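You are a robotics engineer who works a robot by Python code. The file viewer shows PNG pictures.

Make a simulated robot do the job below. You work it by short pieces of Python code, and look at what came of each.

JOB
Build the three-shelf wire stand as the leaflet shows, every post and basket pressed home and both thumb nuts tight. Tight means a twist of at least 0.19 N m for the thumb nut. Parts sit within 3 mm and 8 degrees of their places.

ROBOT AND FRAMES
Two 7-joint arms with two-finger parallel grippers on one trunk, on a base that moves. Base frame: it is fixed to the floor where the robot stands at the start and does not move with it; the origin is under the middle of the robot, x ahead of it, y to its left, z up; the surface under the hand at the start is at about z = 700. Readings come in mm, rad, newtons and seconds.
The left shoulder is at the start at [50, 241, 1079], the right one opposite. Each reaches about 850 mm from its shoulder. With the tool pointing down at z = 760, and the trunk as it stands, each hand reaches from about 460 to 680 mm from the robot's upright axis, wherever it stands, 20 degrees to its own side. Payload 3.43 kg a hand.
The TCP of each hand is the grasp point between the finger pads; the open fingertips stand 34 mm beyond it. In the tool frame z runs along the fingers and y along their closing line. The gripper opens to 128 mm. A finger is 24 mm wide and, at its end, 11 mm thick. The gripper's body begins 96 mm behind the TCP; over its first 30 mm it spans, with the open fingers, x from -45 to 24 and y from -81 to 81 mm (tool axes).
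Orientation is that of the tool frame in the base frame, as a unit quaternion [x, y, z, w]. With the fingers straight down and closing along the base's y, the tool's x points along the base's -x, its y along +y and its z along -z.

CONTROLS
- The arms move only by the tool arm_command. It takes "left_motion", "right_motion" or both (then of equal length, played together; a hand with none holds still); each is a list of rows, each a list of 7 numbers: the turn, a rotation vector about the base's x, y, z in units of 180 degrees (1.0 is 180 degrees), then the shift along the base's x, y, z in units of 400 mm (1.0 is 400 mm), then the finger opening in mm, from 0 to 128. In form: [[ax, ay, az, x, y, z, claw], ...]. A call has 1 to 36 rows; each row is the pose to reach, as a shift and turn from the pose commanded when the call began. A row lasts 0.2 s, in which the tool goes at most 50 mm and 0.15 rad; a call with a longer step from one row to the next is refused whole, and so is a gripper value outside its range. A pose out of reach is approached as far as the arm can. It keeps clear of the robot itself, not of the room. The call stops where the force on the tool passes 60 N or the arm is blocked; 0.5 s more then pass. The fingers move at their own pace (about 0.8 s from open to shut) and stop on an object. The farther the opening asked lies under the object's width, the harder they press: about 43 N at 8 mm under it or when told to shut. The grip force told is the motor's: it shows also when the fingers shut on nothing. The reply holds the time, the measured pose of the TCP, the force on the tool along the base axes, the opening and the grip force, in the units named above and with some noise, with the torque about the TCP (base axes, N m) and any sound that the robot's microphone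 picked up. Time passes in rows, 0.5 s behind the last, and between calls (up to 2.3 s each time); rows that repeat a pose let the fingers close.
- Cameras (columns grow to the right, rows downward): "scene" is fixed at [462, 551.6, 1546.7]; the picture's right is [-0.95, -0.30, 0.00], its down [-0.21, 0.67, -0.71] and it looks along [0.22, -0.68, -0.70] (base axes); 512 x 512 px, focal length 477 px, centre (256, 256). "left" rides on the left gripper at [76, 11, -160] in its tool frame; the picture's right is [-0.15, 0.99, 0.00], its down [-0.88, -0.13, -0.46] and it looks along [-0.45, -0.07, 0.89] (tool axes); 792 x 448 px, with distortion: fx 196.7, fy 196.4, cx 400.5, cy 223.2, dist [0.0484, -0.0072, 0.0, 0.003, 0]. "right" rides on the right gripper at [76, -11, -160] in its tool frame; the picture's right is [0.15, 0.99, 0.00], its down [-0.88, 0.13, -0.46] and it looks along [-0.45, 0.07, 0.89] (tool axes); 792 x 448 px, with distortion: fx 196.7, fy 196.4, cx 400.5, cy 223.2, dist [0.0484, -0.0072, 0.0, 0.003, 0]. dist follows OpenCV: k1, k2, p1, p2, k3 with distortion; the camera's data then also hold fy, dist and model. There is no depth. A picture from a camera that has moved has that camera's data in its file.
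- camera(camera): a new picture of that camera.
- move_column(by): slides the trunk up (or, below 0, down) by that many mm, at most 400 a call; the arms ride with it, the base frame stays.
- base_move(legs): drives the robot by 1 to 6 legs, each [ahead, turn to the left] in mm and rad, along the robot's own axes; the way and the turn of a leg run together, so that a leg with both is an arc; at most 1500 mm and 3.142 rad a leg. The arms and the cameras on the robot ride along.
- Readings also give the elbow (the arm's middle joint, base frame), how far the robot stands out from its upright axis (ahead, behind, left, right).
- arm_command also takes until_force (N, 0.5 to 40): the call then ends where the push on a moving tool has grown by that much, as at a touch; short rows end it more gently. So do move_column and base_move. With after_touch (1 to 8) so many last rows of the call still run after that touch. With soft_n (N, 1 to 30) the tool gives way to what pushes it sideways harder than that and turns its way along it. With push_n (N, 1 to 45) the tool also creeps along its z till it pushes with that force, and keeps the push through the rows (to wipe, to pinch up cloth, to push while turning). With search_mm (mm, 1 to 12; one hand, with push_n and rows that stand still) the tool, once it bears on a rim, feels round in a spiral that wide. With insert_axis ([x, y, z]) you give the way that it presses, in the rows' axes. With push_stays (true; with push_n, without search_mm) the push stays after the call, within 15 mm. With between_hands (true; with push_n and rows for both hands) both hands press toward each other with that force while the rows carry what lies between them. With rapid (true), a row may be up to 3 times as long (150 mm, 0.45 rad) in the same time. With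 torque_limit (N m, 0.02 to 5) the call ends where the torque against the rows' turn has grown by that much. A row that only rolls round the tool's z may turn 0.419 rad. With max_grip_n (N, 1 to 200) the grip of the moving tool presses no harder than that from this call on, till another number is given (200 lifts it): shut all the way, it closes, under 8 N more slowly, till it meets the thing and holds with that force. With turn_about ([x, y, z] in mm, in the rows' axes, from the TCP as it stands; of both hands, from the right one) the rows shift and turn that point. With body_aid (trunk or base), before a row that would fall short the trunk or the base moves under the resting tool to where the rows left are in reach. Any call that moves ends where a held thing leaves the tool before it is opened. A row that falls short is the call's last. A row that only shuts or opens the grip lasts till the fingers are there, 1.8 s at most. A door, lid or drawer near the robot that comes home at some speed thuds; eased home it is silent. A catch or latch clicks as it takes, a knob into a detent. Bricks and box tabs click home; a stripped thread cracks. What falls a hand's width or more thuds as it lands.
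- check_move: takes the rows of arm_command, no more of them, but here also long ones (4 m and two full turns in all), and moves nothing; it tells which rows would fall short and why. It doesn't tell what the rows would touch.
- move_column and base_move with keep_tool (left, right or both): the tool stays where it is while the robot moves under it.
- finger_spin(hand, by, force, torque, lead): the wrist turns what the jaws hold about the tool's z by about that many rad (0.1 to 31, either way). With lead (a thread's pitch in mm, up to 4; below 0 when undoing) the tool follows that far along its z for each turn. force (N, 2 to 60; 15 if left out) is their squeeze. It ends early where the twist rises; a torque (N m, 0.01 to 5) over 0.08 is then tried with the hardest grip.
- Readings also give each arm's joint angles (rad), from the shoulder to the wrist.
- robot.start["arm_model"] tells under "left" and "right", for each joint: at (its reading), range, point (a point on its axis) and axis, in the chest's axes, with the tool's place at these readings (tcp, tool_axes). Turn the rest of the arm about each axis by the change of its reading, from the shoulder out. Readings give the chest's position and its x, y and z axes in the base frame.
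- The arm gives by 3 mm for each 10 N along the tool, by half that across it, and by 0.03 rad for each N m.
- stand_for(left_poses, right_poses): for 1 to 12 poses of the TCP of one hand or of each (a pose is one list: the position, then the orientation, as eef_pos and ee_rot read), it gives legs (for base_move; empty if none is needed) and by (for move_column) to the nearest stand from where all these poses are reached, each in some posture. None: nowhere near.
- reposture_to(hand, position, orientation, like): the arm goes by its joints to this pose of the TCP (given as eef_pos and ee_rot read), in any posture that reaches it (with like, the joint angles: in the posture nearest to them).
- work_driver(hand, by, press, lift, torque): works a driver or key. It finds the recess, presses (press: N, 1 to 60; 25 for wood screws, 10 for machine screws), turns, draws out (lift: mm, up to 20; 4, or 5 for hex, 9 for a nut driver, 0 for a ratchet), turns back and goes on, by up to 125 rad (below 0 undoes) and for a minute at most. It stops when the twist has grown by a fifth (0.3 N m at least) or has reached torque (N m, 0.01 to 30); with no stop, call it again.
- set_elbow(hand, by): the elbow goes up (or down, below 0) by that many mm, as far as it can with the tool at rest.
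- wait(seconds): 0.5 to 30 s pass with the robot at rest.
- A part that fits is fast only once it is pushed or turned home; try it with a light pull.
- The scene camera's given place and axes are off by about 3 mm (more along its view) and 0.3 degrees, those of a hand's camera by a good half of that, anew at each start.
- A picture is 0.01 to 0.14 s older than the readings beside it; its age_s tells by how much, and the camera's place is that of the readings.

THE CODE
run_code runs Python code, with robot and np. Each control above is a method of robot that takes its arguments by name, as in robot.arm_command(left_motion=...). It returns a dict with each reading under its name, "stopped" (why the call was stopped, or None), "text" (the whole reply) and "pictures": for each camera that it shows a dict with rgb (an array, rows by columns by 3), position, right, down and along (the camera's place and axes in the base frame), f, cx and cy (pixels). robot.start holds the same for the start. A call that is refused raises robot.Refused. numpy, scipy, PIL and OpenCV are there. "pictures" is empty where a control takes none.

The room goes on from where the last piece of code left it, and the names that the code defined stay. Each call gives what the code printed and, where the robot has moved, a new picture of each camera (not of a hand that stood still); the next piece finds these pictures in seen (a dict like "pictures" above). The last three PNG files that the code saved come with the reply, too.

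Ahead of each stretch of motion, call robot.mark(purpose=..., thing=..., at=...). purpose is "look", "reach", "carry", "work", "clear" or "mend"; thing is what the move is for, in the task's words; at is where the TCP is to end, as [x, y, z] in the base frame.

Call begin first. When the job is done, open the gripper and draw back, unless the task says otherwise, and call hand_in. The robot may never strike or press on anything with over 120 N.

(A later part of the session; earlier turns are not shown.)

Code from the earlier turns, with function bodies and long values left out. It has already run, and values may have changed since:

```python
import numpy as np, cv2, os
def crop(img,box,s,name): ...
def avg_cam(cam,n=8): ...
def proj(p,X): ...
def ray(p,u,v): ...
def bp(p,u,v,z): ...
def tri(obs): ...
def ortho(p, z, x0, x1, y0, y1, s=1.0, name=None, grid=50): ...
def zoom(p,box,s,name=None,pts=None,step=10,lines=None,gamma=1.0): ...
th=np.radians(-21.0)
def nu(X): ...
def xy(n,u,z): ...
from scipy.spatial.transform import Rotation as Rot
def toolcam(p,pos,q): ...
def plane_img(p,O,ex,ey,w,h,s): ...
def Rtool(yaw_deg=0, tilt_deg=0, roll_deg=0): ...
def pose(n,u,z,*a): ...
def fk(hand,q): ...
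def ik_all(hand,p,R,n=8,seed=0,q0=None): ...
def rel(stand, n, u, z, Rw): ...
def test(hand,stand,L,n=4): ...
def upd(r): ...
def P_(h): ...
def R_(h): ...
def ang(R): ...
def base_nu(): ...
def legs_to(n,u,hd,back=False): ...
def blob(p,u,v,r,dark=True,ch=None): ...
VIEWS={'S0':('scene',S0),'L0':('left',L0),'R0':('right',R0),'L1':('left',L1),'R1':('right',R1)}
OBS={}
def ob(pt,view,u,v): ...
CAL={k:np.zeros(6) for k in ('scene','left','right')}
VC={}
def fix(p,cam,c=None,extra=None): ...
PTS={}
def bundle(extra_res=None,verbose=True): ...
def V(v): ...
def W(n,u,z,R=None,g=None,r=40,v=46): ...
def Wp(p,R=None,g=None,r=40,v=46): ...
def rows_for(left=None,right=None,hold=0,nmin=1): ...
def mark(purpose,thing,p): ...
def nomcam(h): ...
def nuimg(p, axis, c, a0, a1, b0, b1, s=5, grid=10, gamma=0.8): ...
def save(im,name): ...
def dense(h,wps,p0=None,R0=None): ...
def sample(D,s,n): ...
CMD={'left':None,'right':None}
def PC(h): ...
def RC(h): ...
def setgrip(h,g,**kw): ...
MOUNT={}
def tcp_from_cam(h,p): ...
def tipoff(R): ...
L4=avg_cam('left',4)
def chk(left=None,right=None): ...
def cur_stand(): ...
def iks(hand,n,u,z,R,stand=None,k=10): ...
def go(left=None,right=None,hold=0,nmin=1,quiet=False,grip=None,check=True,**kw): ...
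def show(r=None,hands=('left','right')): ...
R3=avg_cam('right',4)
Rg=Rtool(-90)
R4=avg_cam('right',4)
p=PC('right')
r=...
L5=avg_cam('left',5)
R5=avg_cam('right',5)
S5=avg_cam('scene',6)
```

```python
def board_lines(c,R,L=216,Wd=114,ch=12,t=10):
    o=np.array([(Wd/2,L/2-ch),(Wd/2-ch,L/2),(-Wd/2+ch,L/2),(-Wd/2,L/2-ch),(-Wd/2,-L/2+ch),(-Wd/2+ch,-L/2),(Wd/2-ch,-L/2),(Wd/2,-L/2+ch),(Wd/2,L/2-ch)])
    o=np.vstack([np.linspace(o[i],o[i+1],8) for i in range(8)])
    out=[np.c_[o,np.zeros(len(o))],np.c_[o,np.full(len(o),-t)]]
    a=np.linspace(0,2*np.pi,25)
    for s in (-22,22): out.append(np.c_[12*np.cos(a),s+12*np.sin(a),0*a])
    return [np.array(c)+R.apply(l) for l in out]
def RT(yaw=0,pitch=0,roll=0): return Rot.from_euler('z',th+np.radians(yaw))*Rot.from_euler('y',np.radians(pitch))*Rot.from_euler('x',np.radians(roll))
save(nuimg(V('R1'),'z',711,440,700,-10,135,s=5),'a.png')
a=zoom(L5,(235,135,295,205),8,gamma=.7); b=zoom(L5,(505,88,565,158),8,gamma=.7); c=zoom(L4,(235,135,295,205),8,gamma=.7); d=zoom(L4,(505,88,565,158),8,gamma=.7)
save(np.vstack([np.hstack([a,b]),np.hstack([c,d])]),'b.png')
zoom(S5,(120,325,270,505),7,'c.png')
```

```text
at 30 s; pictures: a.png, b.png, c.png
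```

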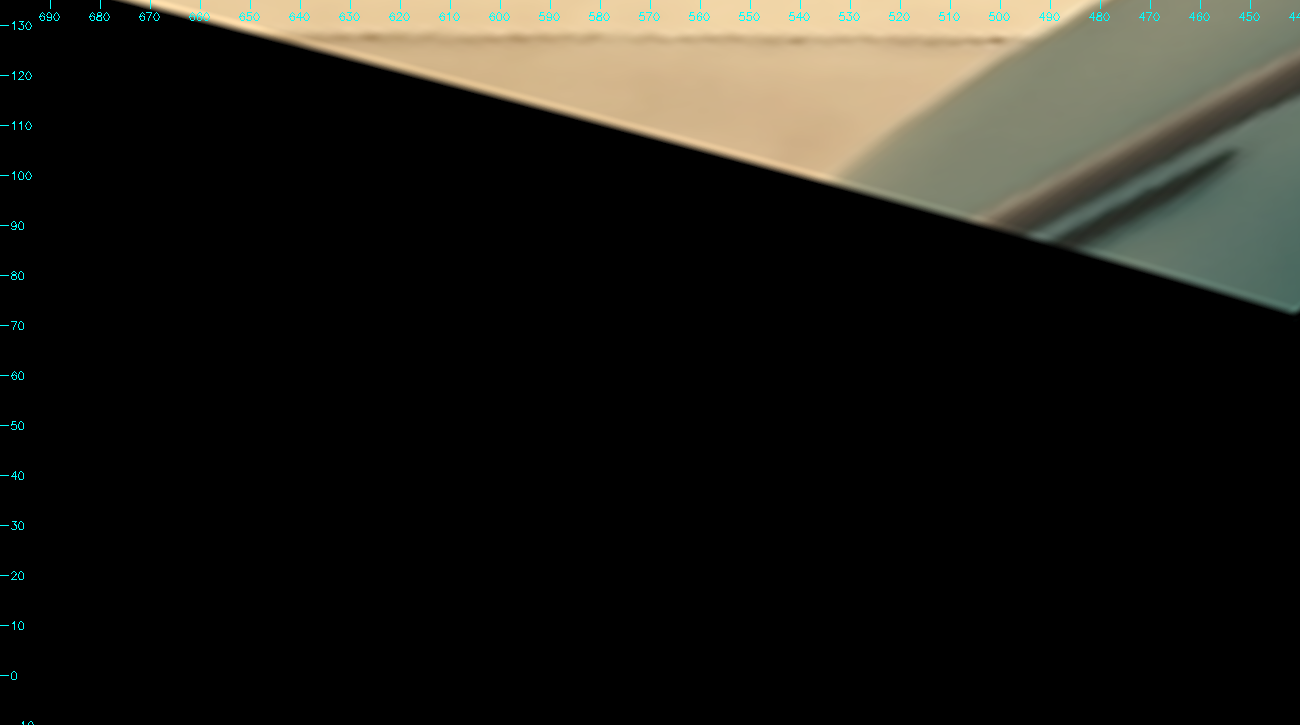

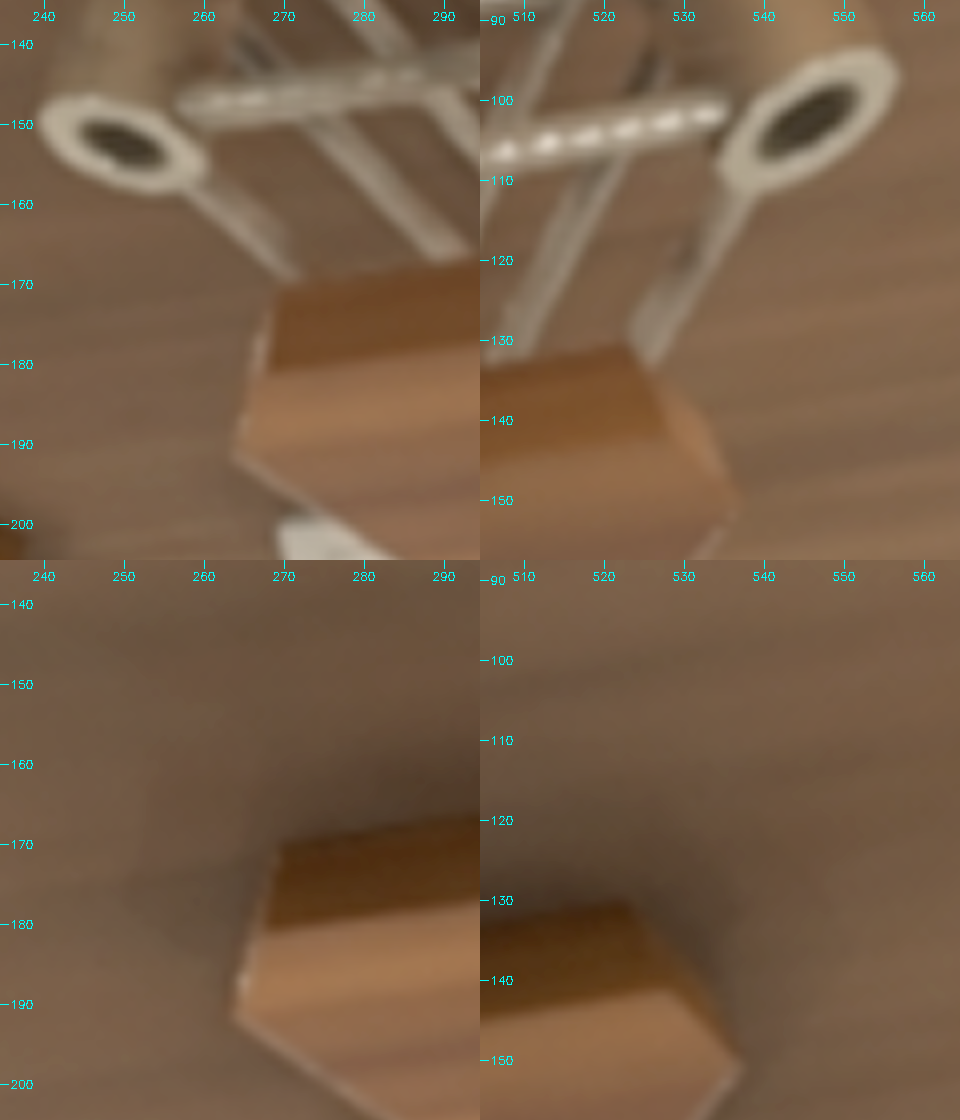

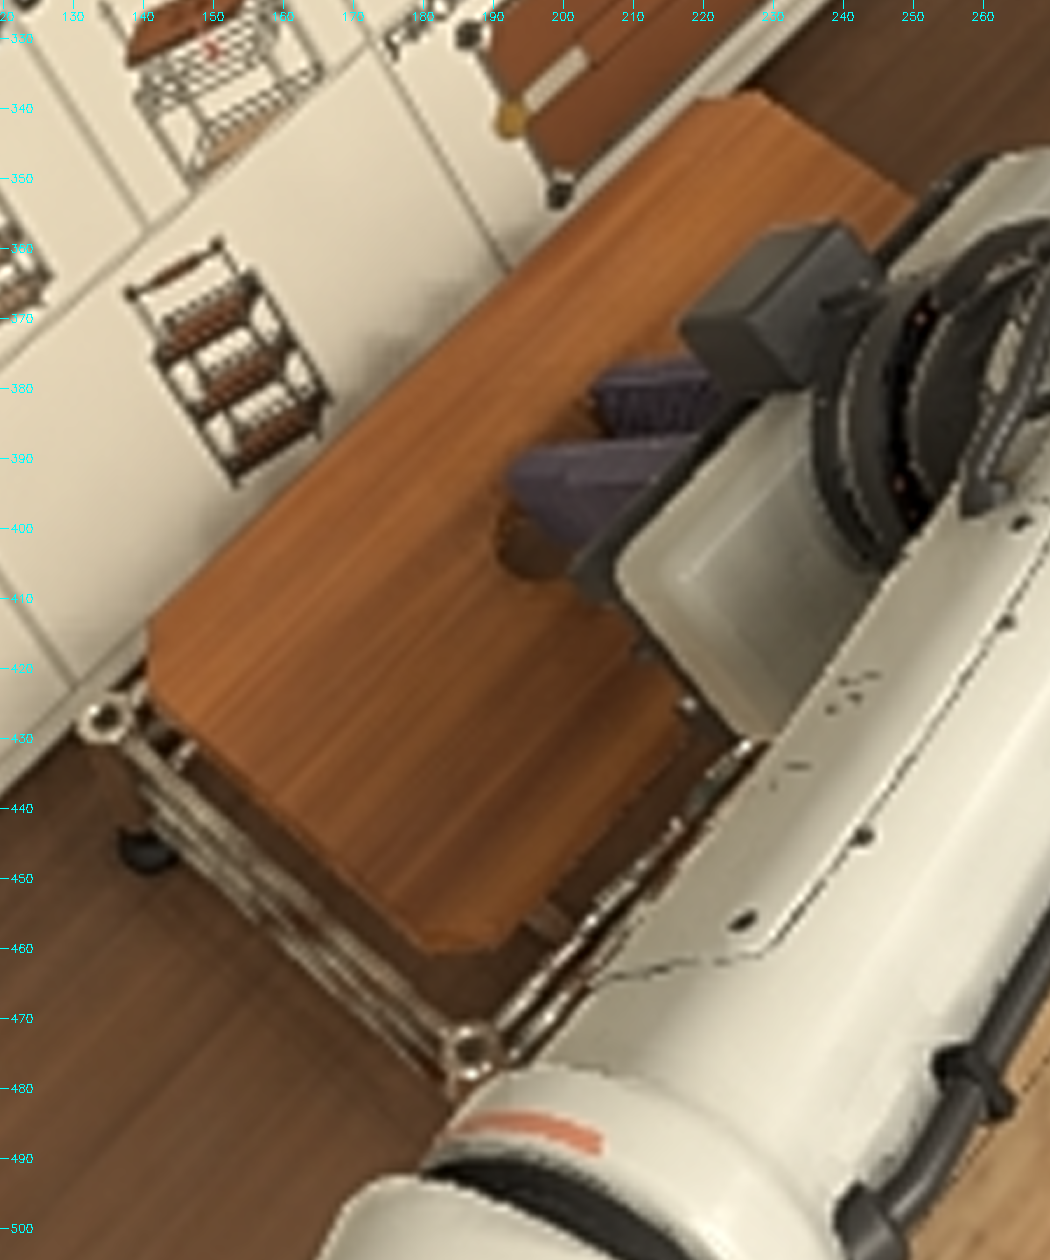

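```python
VIEWS['L5']=('left',L5); VIEWS['R5']=('right',R5); VIEWS['S5']=('scene',S5)
c=fix(L5,'left'); a,b=tcp_from_cam('left',L5); print('tcp by cam',nu(a),ang(b),'read',nu(P_('left')),'cmd',nu(PC('left')))
NR=nu(bp(c,249.8,152.6,770.4)); NL=nu(bp(c,545.5,102.6,770.4)); print(NR,NL,np.linalg.norm(NR-NL))
zt=a[2]-27.1
for uv in ((267.5,181.3),(528,141.8),(263.5,191.5),(537,150.8)): print(nu(bp(c,*uv,zt)))
s=fix(S5,'scene')
print('scene',nu(bp(s,186.7,474.8,770.4)),nu(bp(s,134.7,427.3,770.4)))
for uv in ((140.5,413.3),(140.5,424),(180.5,460),(190,459.8),(218.5,338.3),(228.3,337.5)): print(nu(bp(s,*uv,zt)))
print(tri([(c,545.5,102.6),(s,186.7,474.8)]),nu(tri([(c,545.5,102.6),(s,186.7,474.8)])[0]))
save(nuimg(V('R1'),'z',711,-10,135,440,700,s=4),'a.png')
```

```text
tcp by cam [553.7 406.3 823.2] [-0.2 40.3  0.1] read [552.4 405.9 822.3] cmd [551.6 404.5 822. ]
[504.3 295.4 770.4] [504.8 521.4 770.4] 225.99859742654405
[510.  309.6 796.1]
[511.7 505.  796.1]
[521.7 297.1 796.1]
[523.5 516.8 796.1]
scene [504.3 521.4 770.4] [628.3 520.4 770.4]
[626.3 503.3 796.1]
[612.1 516.  796.1]
[518.7 516.6 796.1]
[507.4 507.2 796.1]
[625.9 308.6 796.1]
[612.6 295.6 796.1]
(array([657.8, 305.9, 770.6]), [array([ 0.2, -0.3]), array([-0. , -0.1])]) [504.5 521.3 770.6]
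at 30 s; pictures: a.png
```

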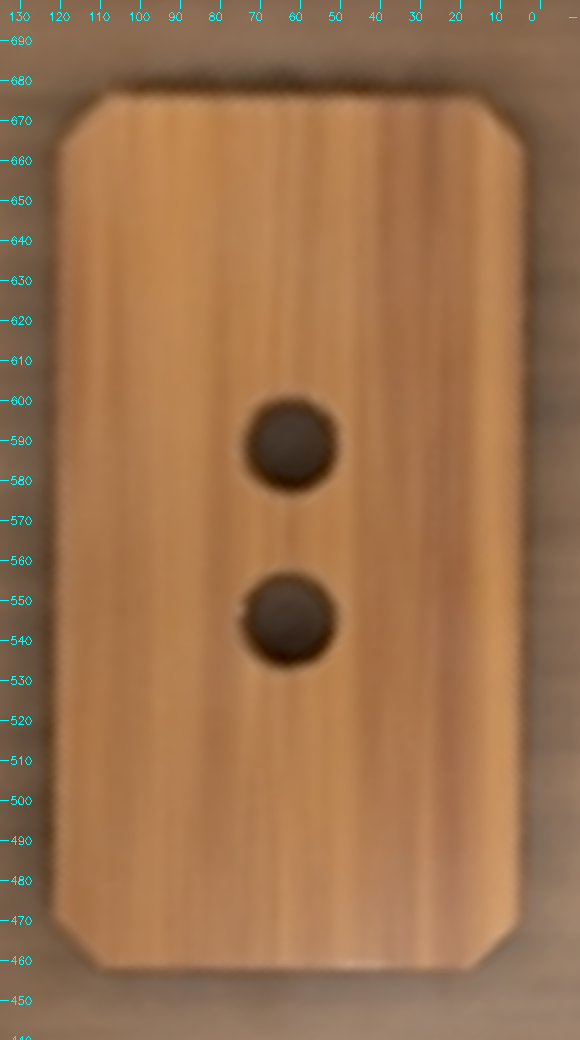

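```python
def dW(h,dn=0,du=0,dz=0,dyaw=0,**k):
    R=Rot.from_euler('z',np.radians(dyaw))*RC(h)
    return Wp(PC(h)+xy(dn,du,dz),R,**k)
mark('carry','board',xy(549.4,406.3,764))
r=go(left=[dW('left',-2.2,1.8,-8,0.3,v=6,r=3),dW('left',-2.2,1.8,-19,0.3,v=5)],until_force=2.5)
L6=avg_cam('left',5); S6=avg_cam('scene',6)
zoom(L6,(220,90,580,250),4.2,'a.png',step=20,gamma=0.8)
zoom(S6,(120,325,270,505),7,'b.png')
```

```text
left nu [550.2 408.6 802. ] ang [-0.11 40.23 -0.  ] F [ 0.9 -0.4 -2. ] T [0.02 0.04 0.01] w 18.4 gf 25.7 
    q [ 1.57  0.27 -1.92  2.11  0.65 -1.23  1.63] elbow [ 327.  688. 1071.] t 31.3 chest z 1079.1
at 31 s; pictures: scene, left, a.png, b.png
```

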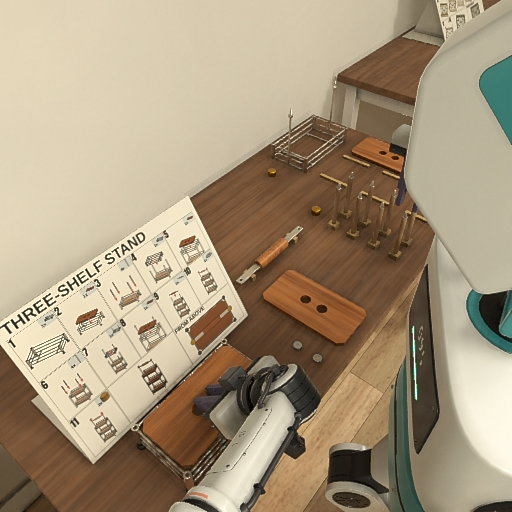

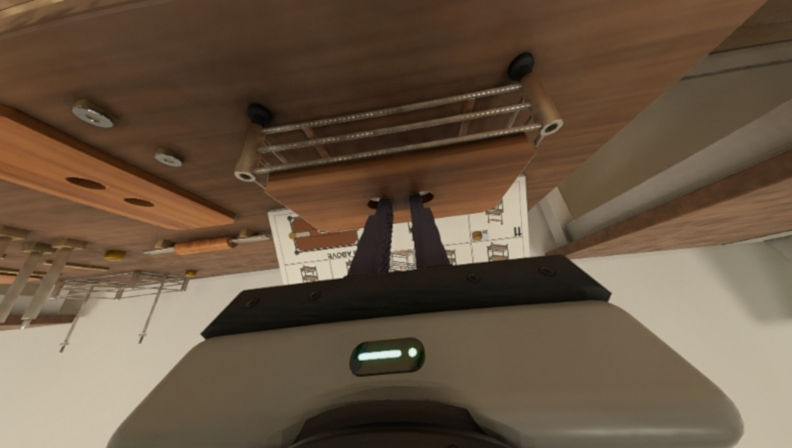

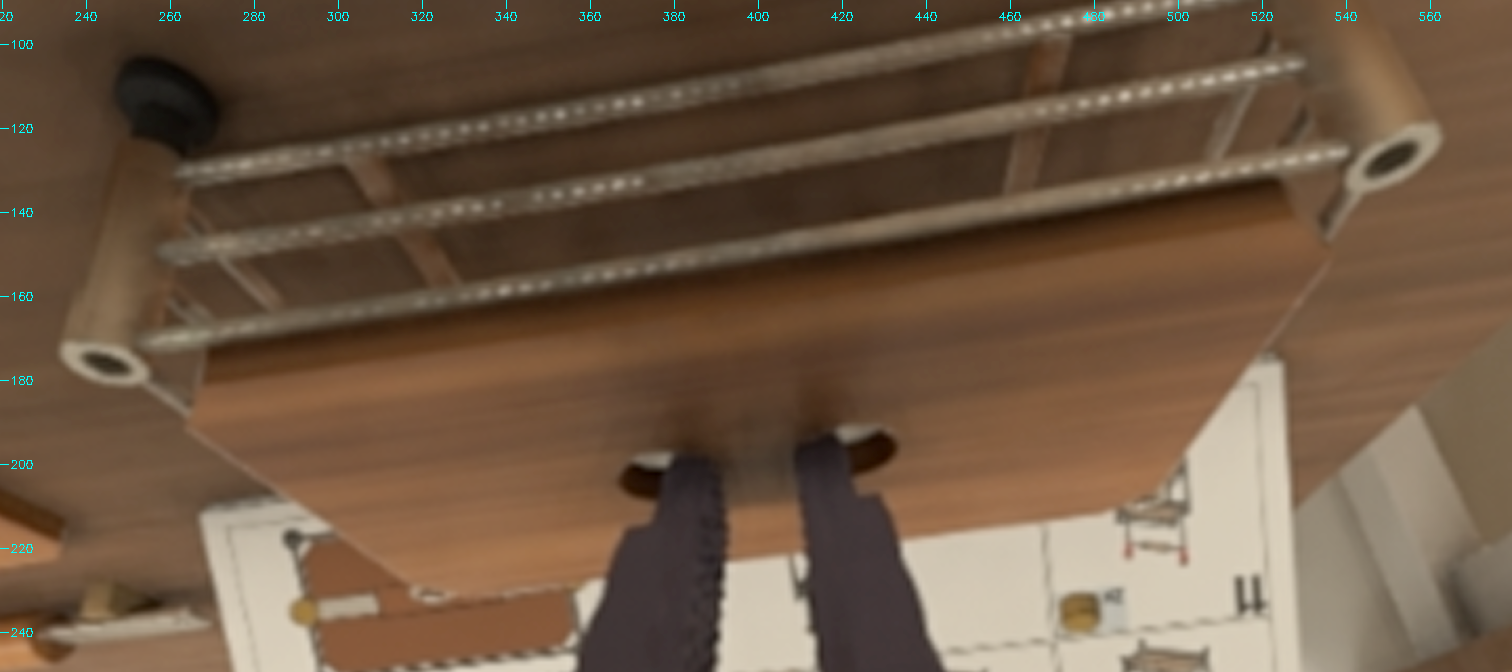

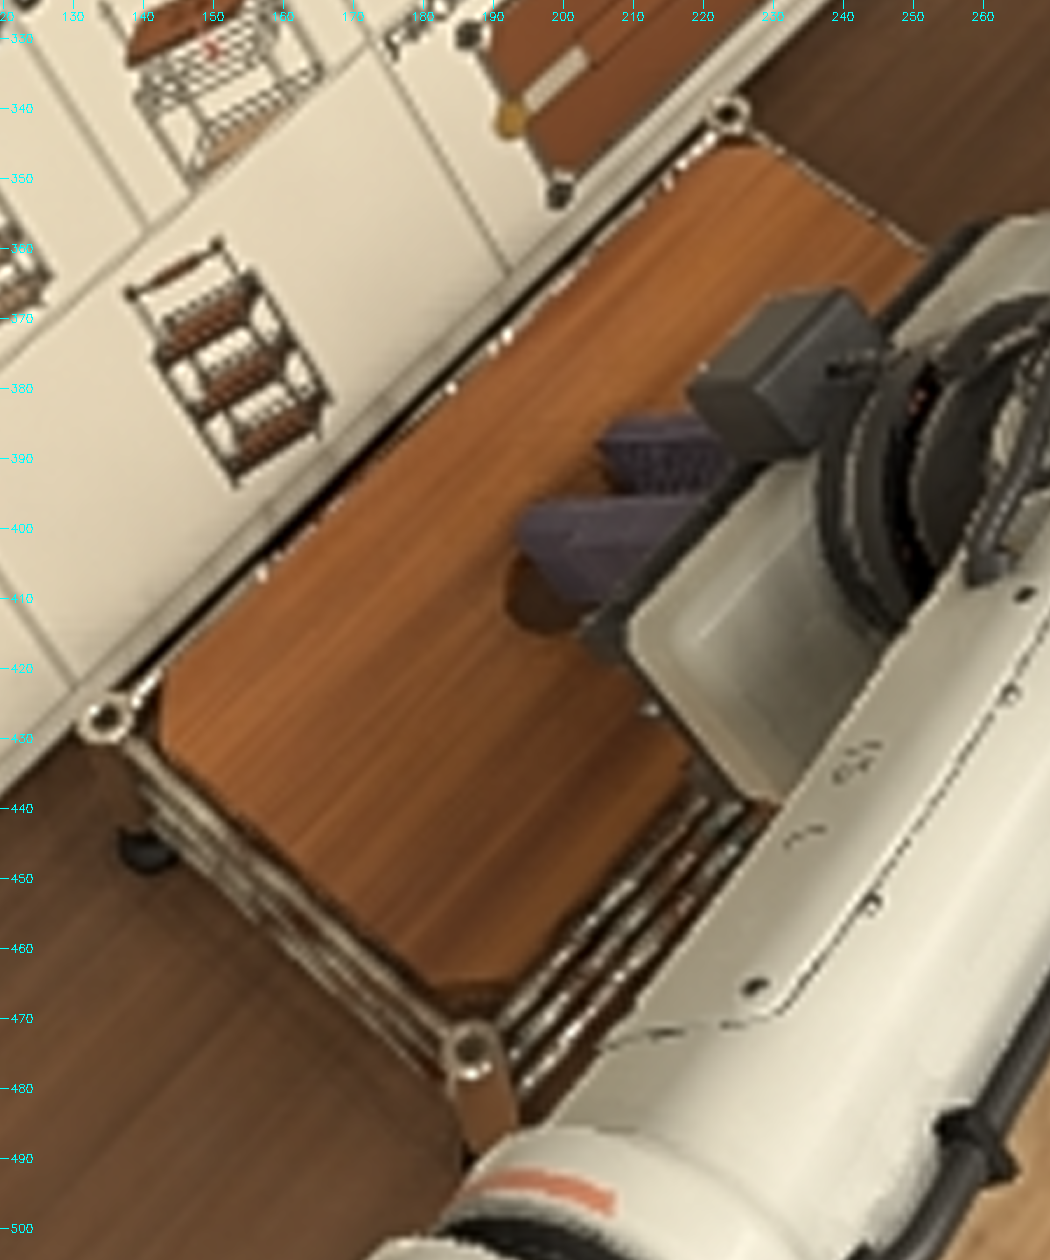

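```python
r=go(left=[dW('left',0,0,-34,v=5,r=2),dW('left',0,0,-42,v=2.5)],until_force=2.5)
L7=avg_cam('left',4)
zoom(L7,(220,110,580,270),4.2,'a.png',step=20,gamma=0.8)
```

```text
STOPPED: stopped in row 12 (left hand): the force on the tool changed by as much as was asked; the commanded pose now lies on the row's line, as far along as the tool got
  > stopped in row 12 (left hand): the force on the tool changed by as much as was asked; the commanded pose now lies on the row's line, as far along as the tool got
left nu [550.3 408.4 764.4] ang [-0.12 40.33  0.02] F [-0.6  0.5  0.8] T [-0.02  0.    0.04] w 18.4 gf 25.2 
    q [ 1.5   0.25 -1.98  2.06  0.55 -1.2   1.66] elbow [ 330.  681. 1046.] t 34.3 chest z 1077.6
at 34 s; pictures: scene, left, a.png
```

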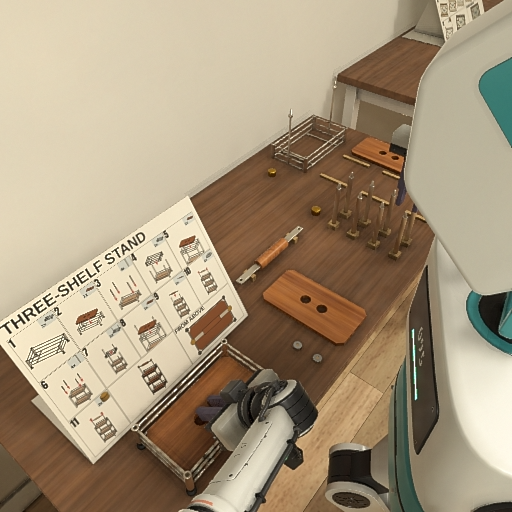

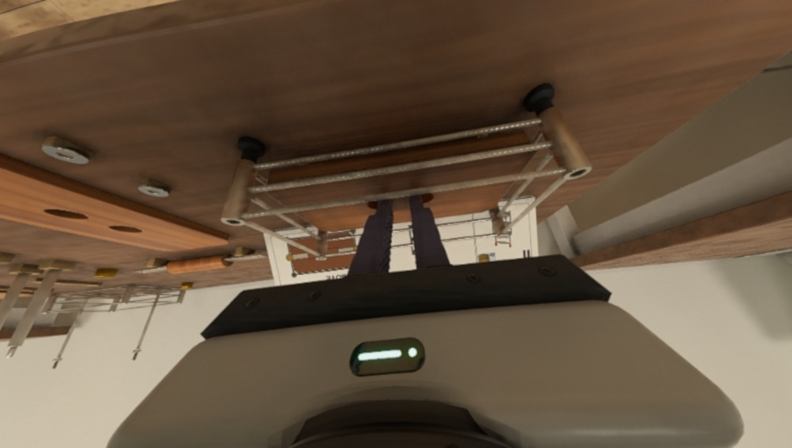

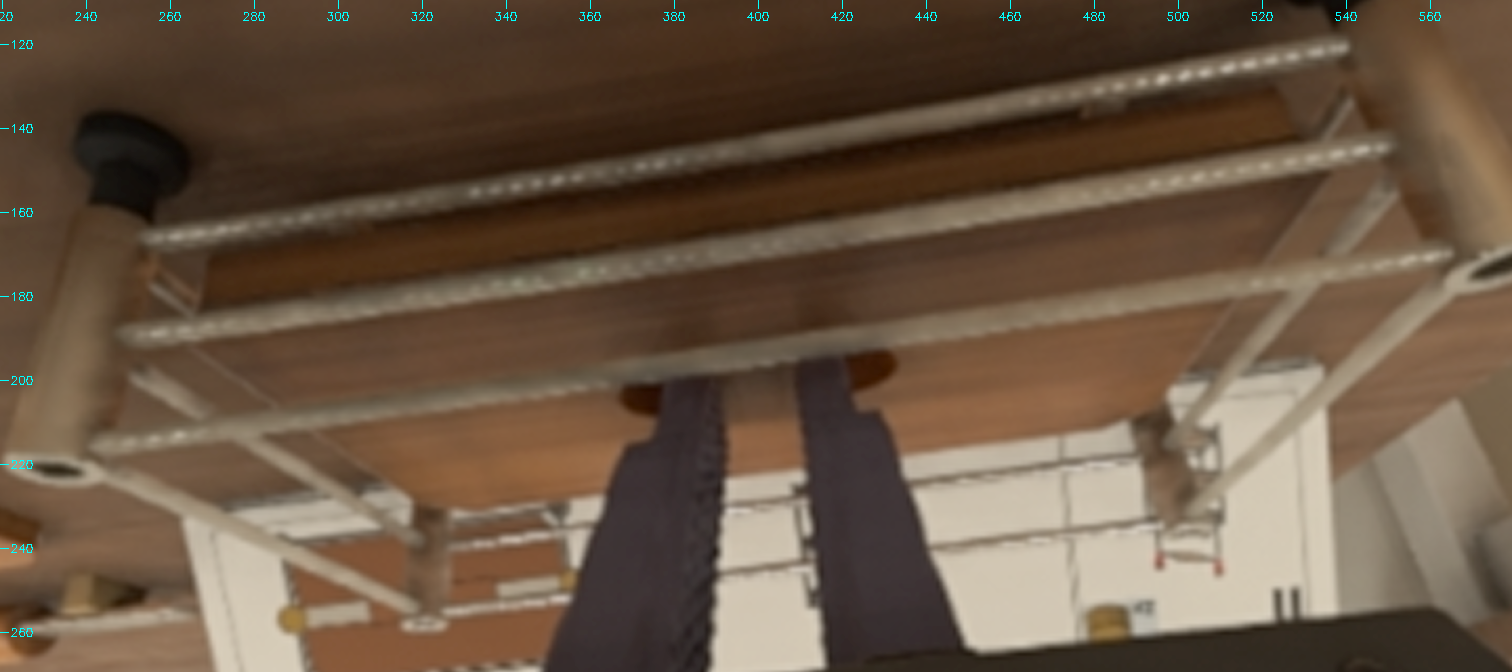

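```python
def TC(h,img):
    c=dict(img); c['position']=MOUNT[h][0]+({'left':np.array([-0.45,-0.25,0]),'right':np.array([0.45,0.25,0])}[h]); c['right'],c['down'],c['along']=MOUNT[h][1].T
    return fix(c,h)
def WC(h,img,p=None,R=None):
    # camera in the base frame from a given TCP pose (default: mean of the reading and the camera's own reading)
    a,b=tcp_from_cam(h,img)
    if p is None: p=(a+P_(h))/2
    if R is None: R=b
    c=TC(h,img); c['position']=p+R.apply(c['position'])
    for k in ('right','down','along'): c[k]=R.apply(c[k])
    return c
mark('clear','board',xy(450,680,880))
r=setgrip('left',32)
c=WC('right',R5,p=(tcp_from_cam('right',R5)[0]+xy(500.7,-200.9,893.7))/2)
pts=[proj(c,PTS['tip'+k])[0] for k in ('A1','A2','A3','A4','B1','B2','B3','B4')]
zoom(R5,(370,160,570,275),7.5,'a.png',pts=pts)
print(nu(tcp_from_cam('right',R5)[0]),nu(P_('right')),nu(PC('right')))
```

```text
left nu [549.3 408.  763.6] ang [ 0.7  39.99 -0.46] F [0.2 0.3 1.4] T [-0.02  0.03 -0.03] w 32.3 gf 0.0 
    q [ 1.5   0.25 -1.97  2.06  0.56 -1.2   1.67] elbow [ 325.  681. 1047.] t 35.0 chest z 1077.6
[ 500.6 -199.7  892.9] [ 500.7 -200.7  893.7] [ 499.  -200.5  893. ]
at 35 s; pictures: scene, left, a.png
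```

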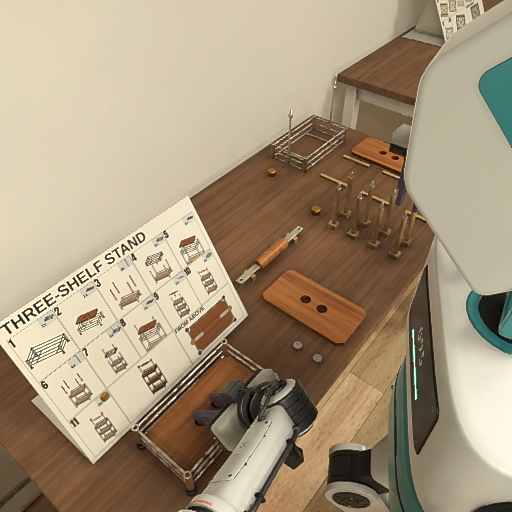

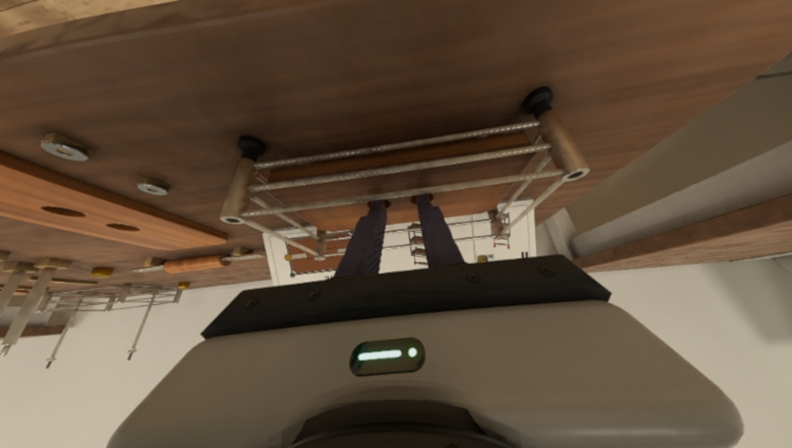

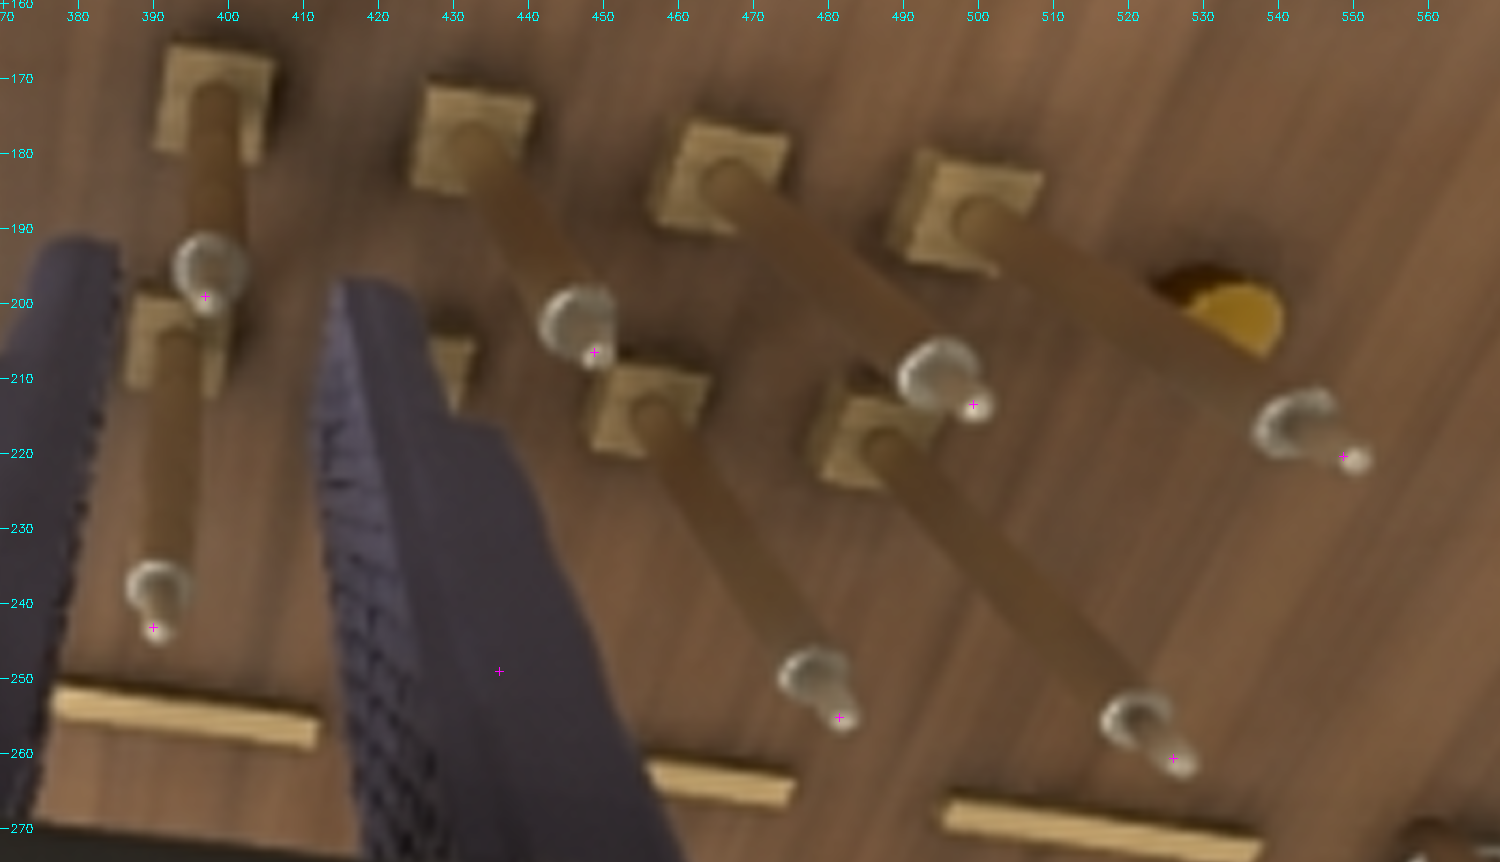

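```python
for k,uv in {'A1':(397.2,199.8),'A2':(449.1,207),'A3':(499.7,213.8),'A4':(550.2,220.8),'B1':(390.4,243.8),'B3':(482,255.5),'B4':(527,261.4)}.items(): ob('tip'+k,'R5',*uv)
ob('hR','R5',557.7,144.5)
ob('sNL','L5',545.5,102.6);ob('sNL','S0',186.7,474.8)
OBS['hR'].pop('R5'); VIEWS.pop('S5')
bundle(verbose=False)
for k in ('A1','A2','A3','A4','B1','B2','B3','B4'): print(k,nu(PTS['tip'+k]))
print(CAL,VC['R5'])
def est(h,img=None):
    if img is None: img=robot.camera(camera=h)['pictures'][h]
    a,b=tcp_from_cam(h,img); return (a+P_(h))/2,Rot.from_quat([b.as_quat(),R_(h).as_quat()]).mean([3,1])
def rebase(h,img=None):
    CMD[h]=est(h,img); return CMD[h]
rebase('left'); CMD['right']=((tcp_from_cam('right',R5)[0]+xy(500.7,-200.9,893.7)+P_('right'))/3,RC('right'))
A1=nu(PTS['tipA1']); pl=nu(PC('left'))
mark('reach','post',xy(A1[0],A1[1],803))
r=go(left=[W(pl[0],pl[1],pl[2]+75,r=35,v=30),W(450,680,890)],right=[W(A1[0],A1[1],870,Rtool(-90),r=10,v=15),W(A1[0],A1[1],803,v=20)],grip={'right':0})
R6=avg_cam('right',5); S7=avg_cam('scene',8)
zoom(R6,(360,150,440,290),8,'a.png')
zoom(S7,(120,325,290,505),7,'b.png')
```

```text
A1 [ 499.2 -200.5  843.3]
A2 [ 559.4 -200.8  842.9]
A3 [ 619.8 -201.2  842.1]
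A4 [ 678.9 -201.   843.2]
B1 [ 499.  -260.9  842.1]
B2 [ 558.5 -260.2  843.5]
B3 [ 619.2 -261.4  842.3]
B4 [ 679.  -261.3  842.3]
{'scene': array([-0.9,  0.6,  3.2, -2.1, -1.3,  1.5]), 'left': array([ 0.7, -0.6, -1.2, -0.7, -1.3,  0.6]), 'right': array([ 0.8,  0.5, -0.5,  0.8,  3.2,  0.2])} [-0.  -0.1  0.1  0.2 -0.3  0.1]
left nu [450.4 678.2 890.1] ang [ 0.32 39.94 -0.08] F [-0.2  0.6 -0.3] T [-0.01  0.05 -0.02] w 32.3 gf 0.1 
    q [ 1.91  1.35 -1.97  2.31  1.19 -0.87  0.63] elbow [  22.  794. 1101.] t 38.3 chest z 1079.8
right nu [ 499.8 -200.4  803. ] ang [-89.94  -0.28   0.19] F [ 1.1 -0.6  0.1] T [ 0.03 -0.06 -0.01] w 10.8 gf 42.7 
    q [ 1.55  2.47 -1.71  2.15 -1.64  1.44 -1.41] elbow [ 204. -228. 1080.] t 38.3 chest z 1079.8
at 38 s; pictures: scene, right, left, a.png, b.png
```

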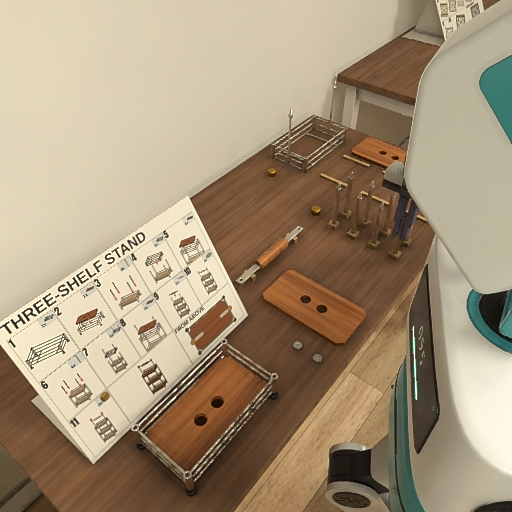

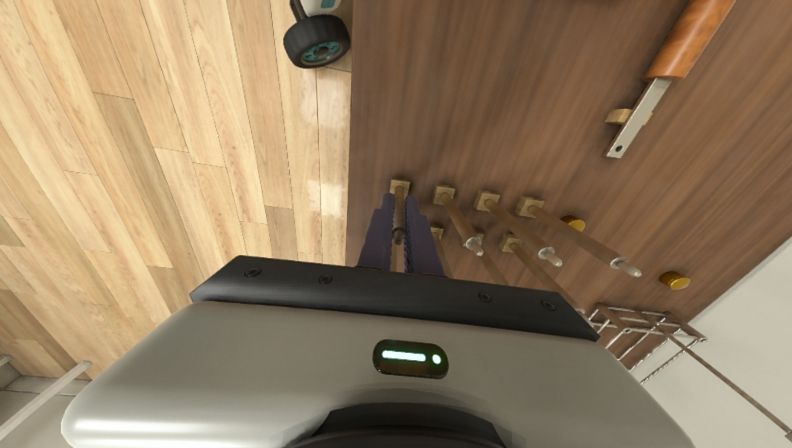

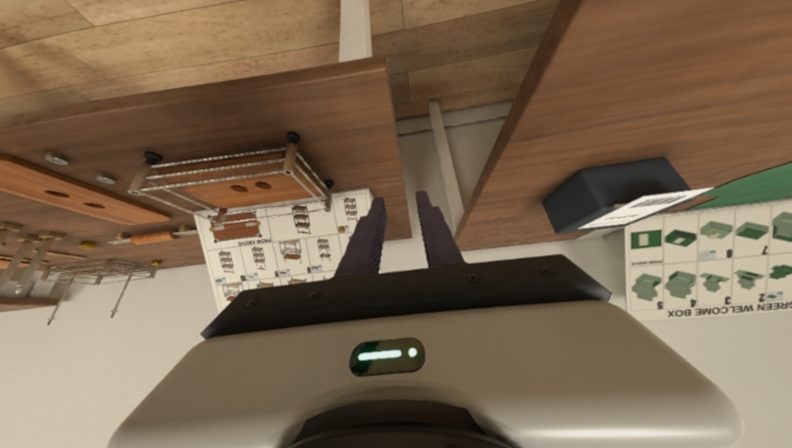

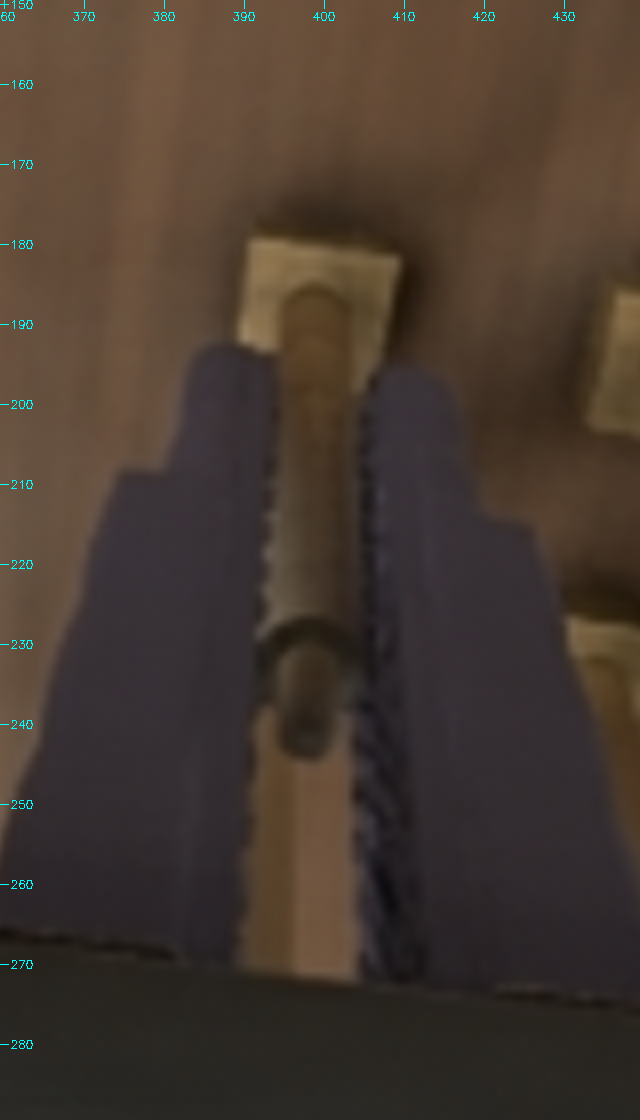

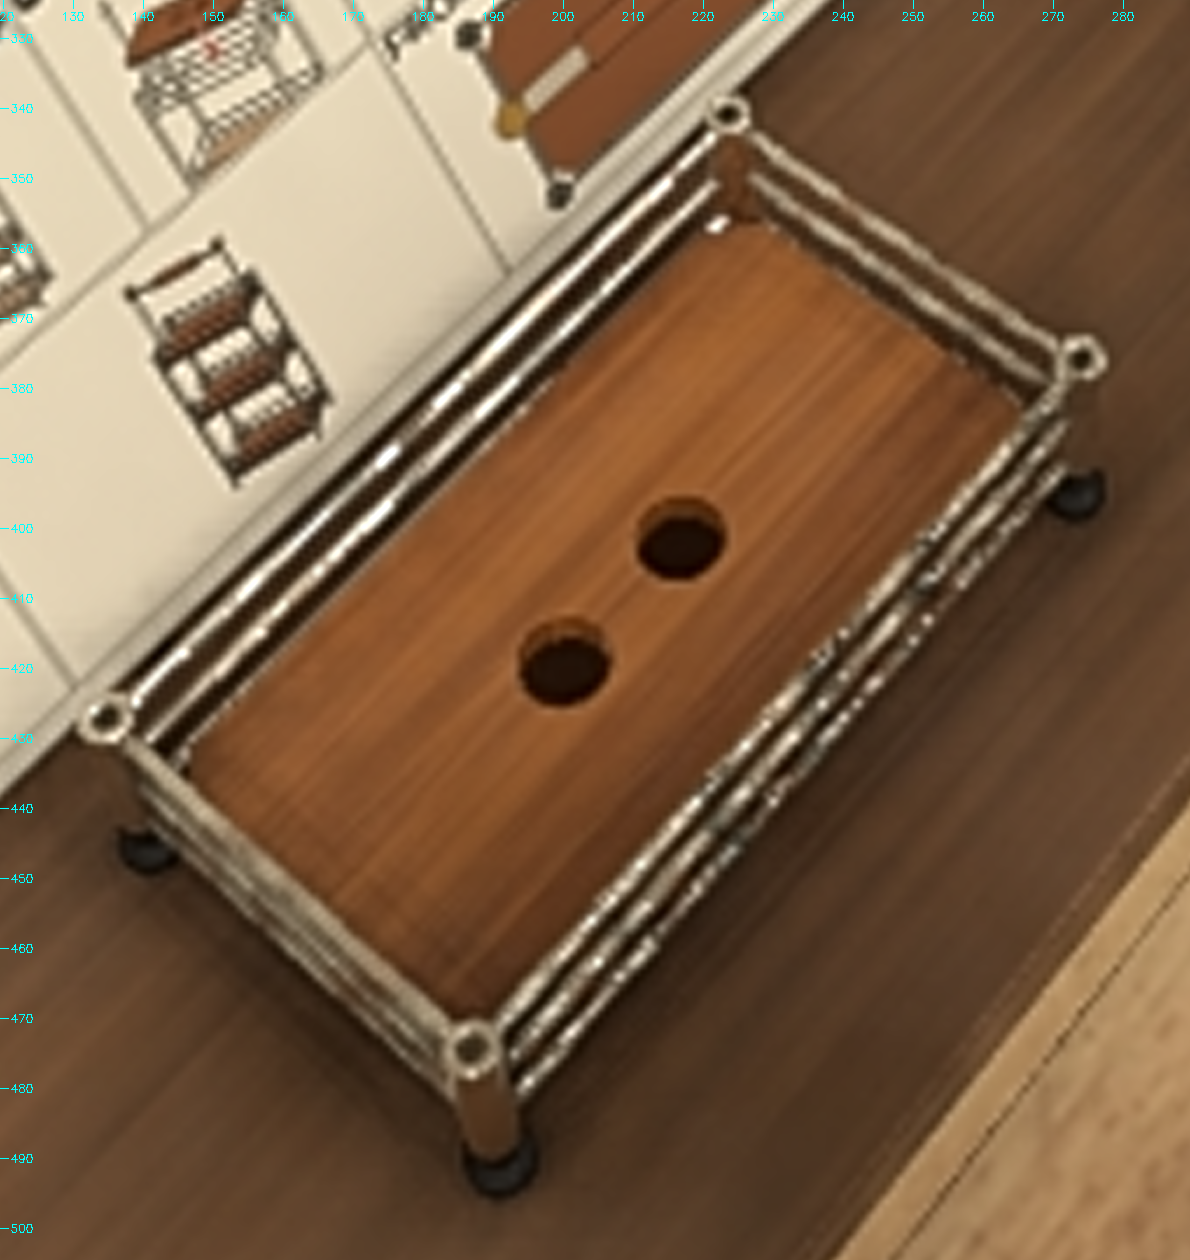

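```python
s=fix(S7,'scene')
SOCK={k:nu(bp(s,*uv,770.4)) for k,uv in dict(FR=(223.6,340.8),NR=(274,375.8),NL=(186.7,474.6),FL=(134.7,427.3)).items()}
print(SOCK)
p=nu(PC('right')); t=SOCK['FL']
mark('carry','post',xy(t[0],t[1],884))
r=go(right=[W(p[0],p[1],p[2]+22,r=3,v=14),W(p[0],p[1],p[2]+75,r=45,v=35),W(590,60,900,Rtool(-55),r=150),W(t[0],t[1]-10,905,Rtool(0),r=25),W(t[0],t[1],884,v=15)])
R8=avg_cam('right',6); S8=avg_cam('scene',8)
zoom(R8,(370,150,430,260),10,'a.png',gamma=0.8)
zoom(S8,(95,365,175,455),12,'b.png')
```

```text
{'FR': array([627.7, 293.8, 770.4]), 'NR': array([503.7, 294.1, 770.4]), 'NL': array([504.6, 520.9, 770.4]), 'FL': array([628.3, 520.2, 770.4])}
right nu [628.2 521.9 885.4] ang [ 0.02 -0.49  0.14] F [-0.5 -0.5  0. ] T [-0.02 -0.07  0.  ] w 10.8 gf 43.0 
    q [ 1.59 -0.02 -1.45  0.95 -1.62  1.68 -1.69] elbow [ 575.  228. 1092.] t 43.0 chest z 1080.6
at 43 s; pictures: scene, right, a.png, b.png
```

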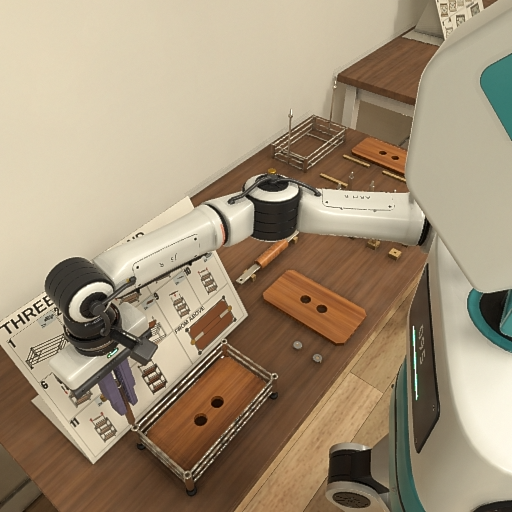

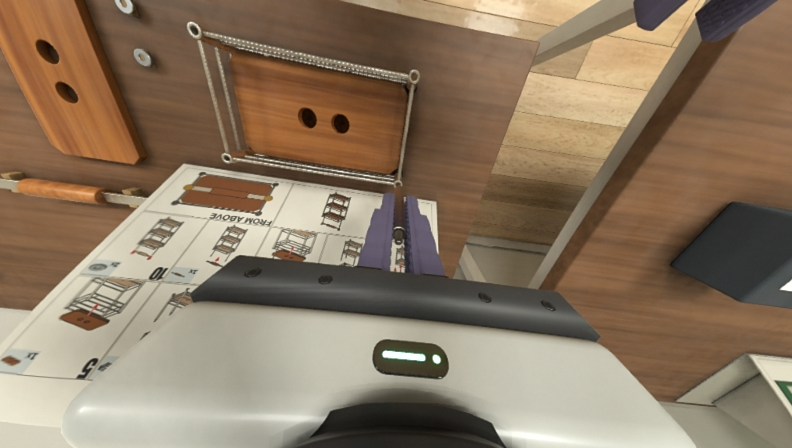

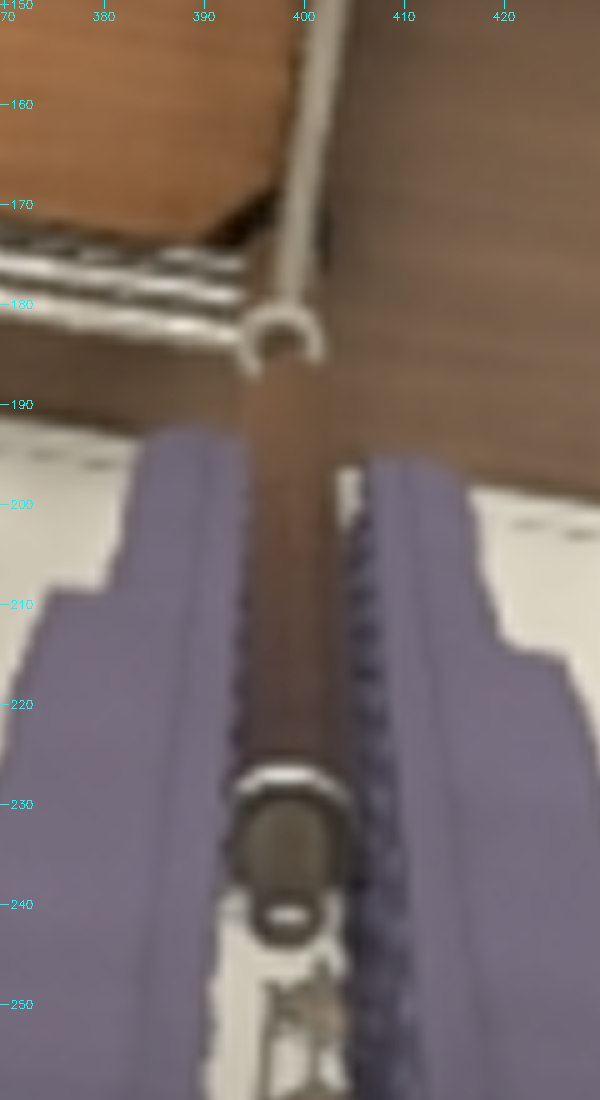

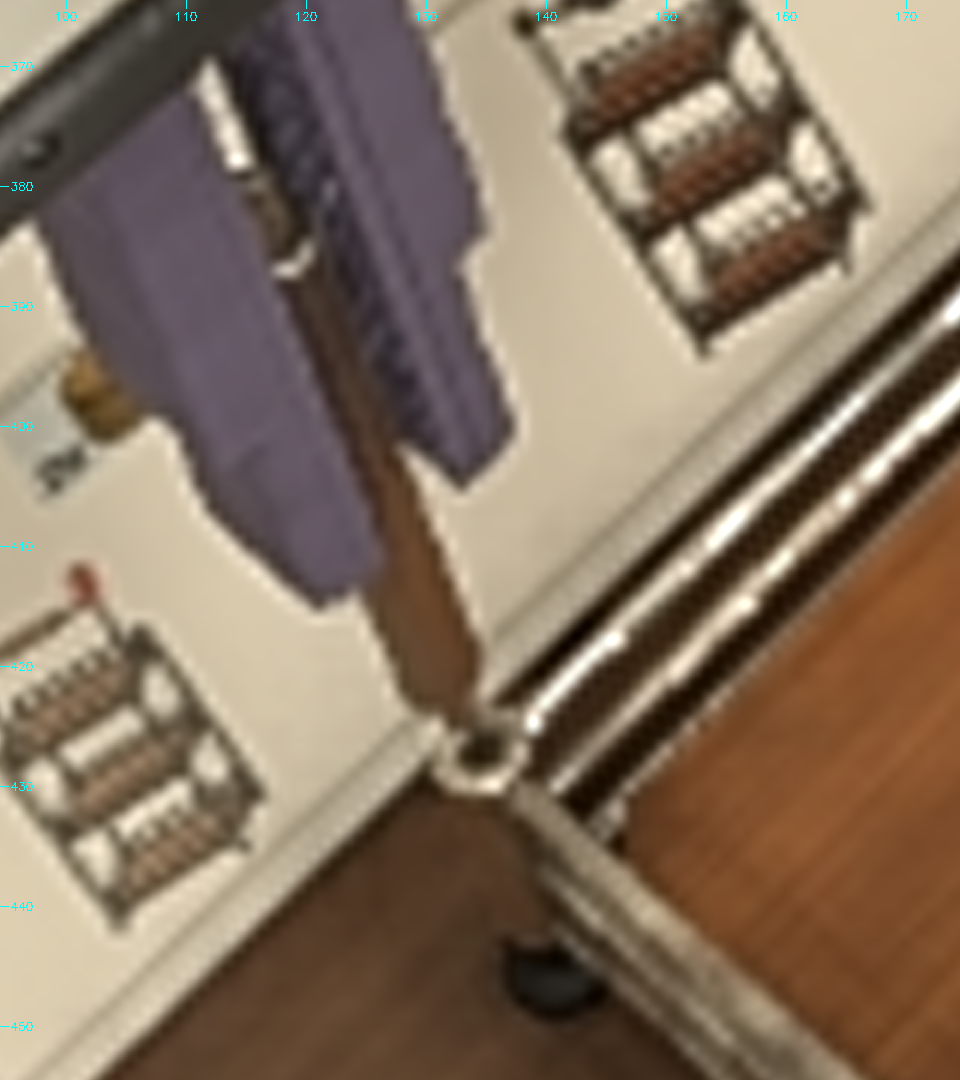

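```python
def circ(c,r,R=None,n=33):
    a=np.linspace(0,2*np.pi,n); l=np.c_[r*np.cos(a),r*np.sin(a),0*a]
    return np.array(c)+(l if R is None else R.apply(l))
c=TC('right',R8)
print('top tip',bp(c,398.2,240.8,-39),'top shoulder',bp(c,398.6,232.8,-26),'low shoulder',bp(c,398.8,189.6,88.5))
p,R=est('right',R8); print(nu(p),ang(R))
zs=p[2]-770.4
print('socket in tool',bp(c,397.7,184.2,zs))
w=WC('right',R8,p,R)
for k,uv in dict(FL=(397.7,184.2),NL=(414.3,76),NR=(194,30),FR=(227,158)).items(): print(k,nu(bp(w,*uv,770.4)),SOCK[k])
lines=[proj(c,circ([0,0,z],r)) for z,r in ((-40,3),(-26,5.8),(88.5,5.8),(102,3),(zs,6.5),(zs,3.7))]
a=zoom(R8,(380,170,420,255),12,lines=lines,gamma=0.8); b=zoom(R6,(380,170,420,255),12,lines=lines[:4],gamma=0.8)
save(np.hstack([a,b]),'a.png')
s=fix(S8,'scene'); 
lines=[proj(s,circ(p+R.apply([0,0,z]),r)) for z,r in ((-40,3),(-26,5.8),(88.5,5.8),(102,3))]+[proj(s,circ(xy(*SOCK['FL']),6.5))]
zoom(S8,(105,370,155,440),14,'b.png',lines=lines)
```

```text
top tip [  0.7   0.3 -39. ] top shoulder [ -0.1   0.6 -26. ] low shoulder [-0.7  0.3 88.5]
[627.7 521.9 885.3] [-0.  -0.4  0.2]
socket in tool [ -1.3  -1.4 114.9]
FL [628.2 520.9 770.4] [628.3 520.2 770.4]
NL [504.2 522.  770.4] [504.6 520.9 770.4]
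NR [503.7 295.8 770.4] [503.7 294.1 770.4]
FR [627.3 295.7 770.4] [627.7 293.8 770.4]
at 43 s; pictures: a.png, b.png
```

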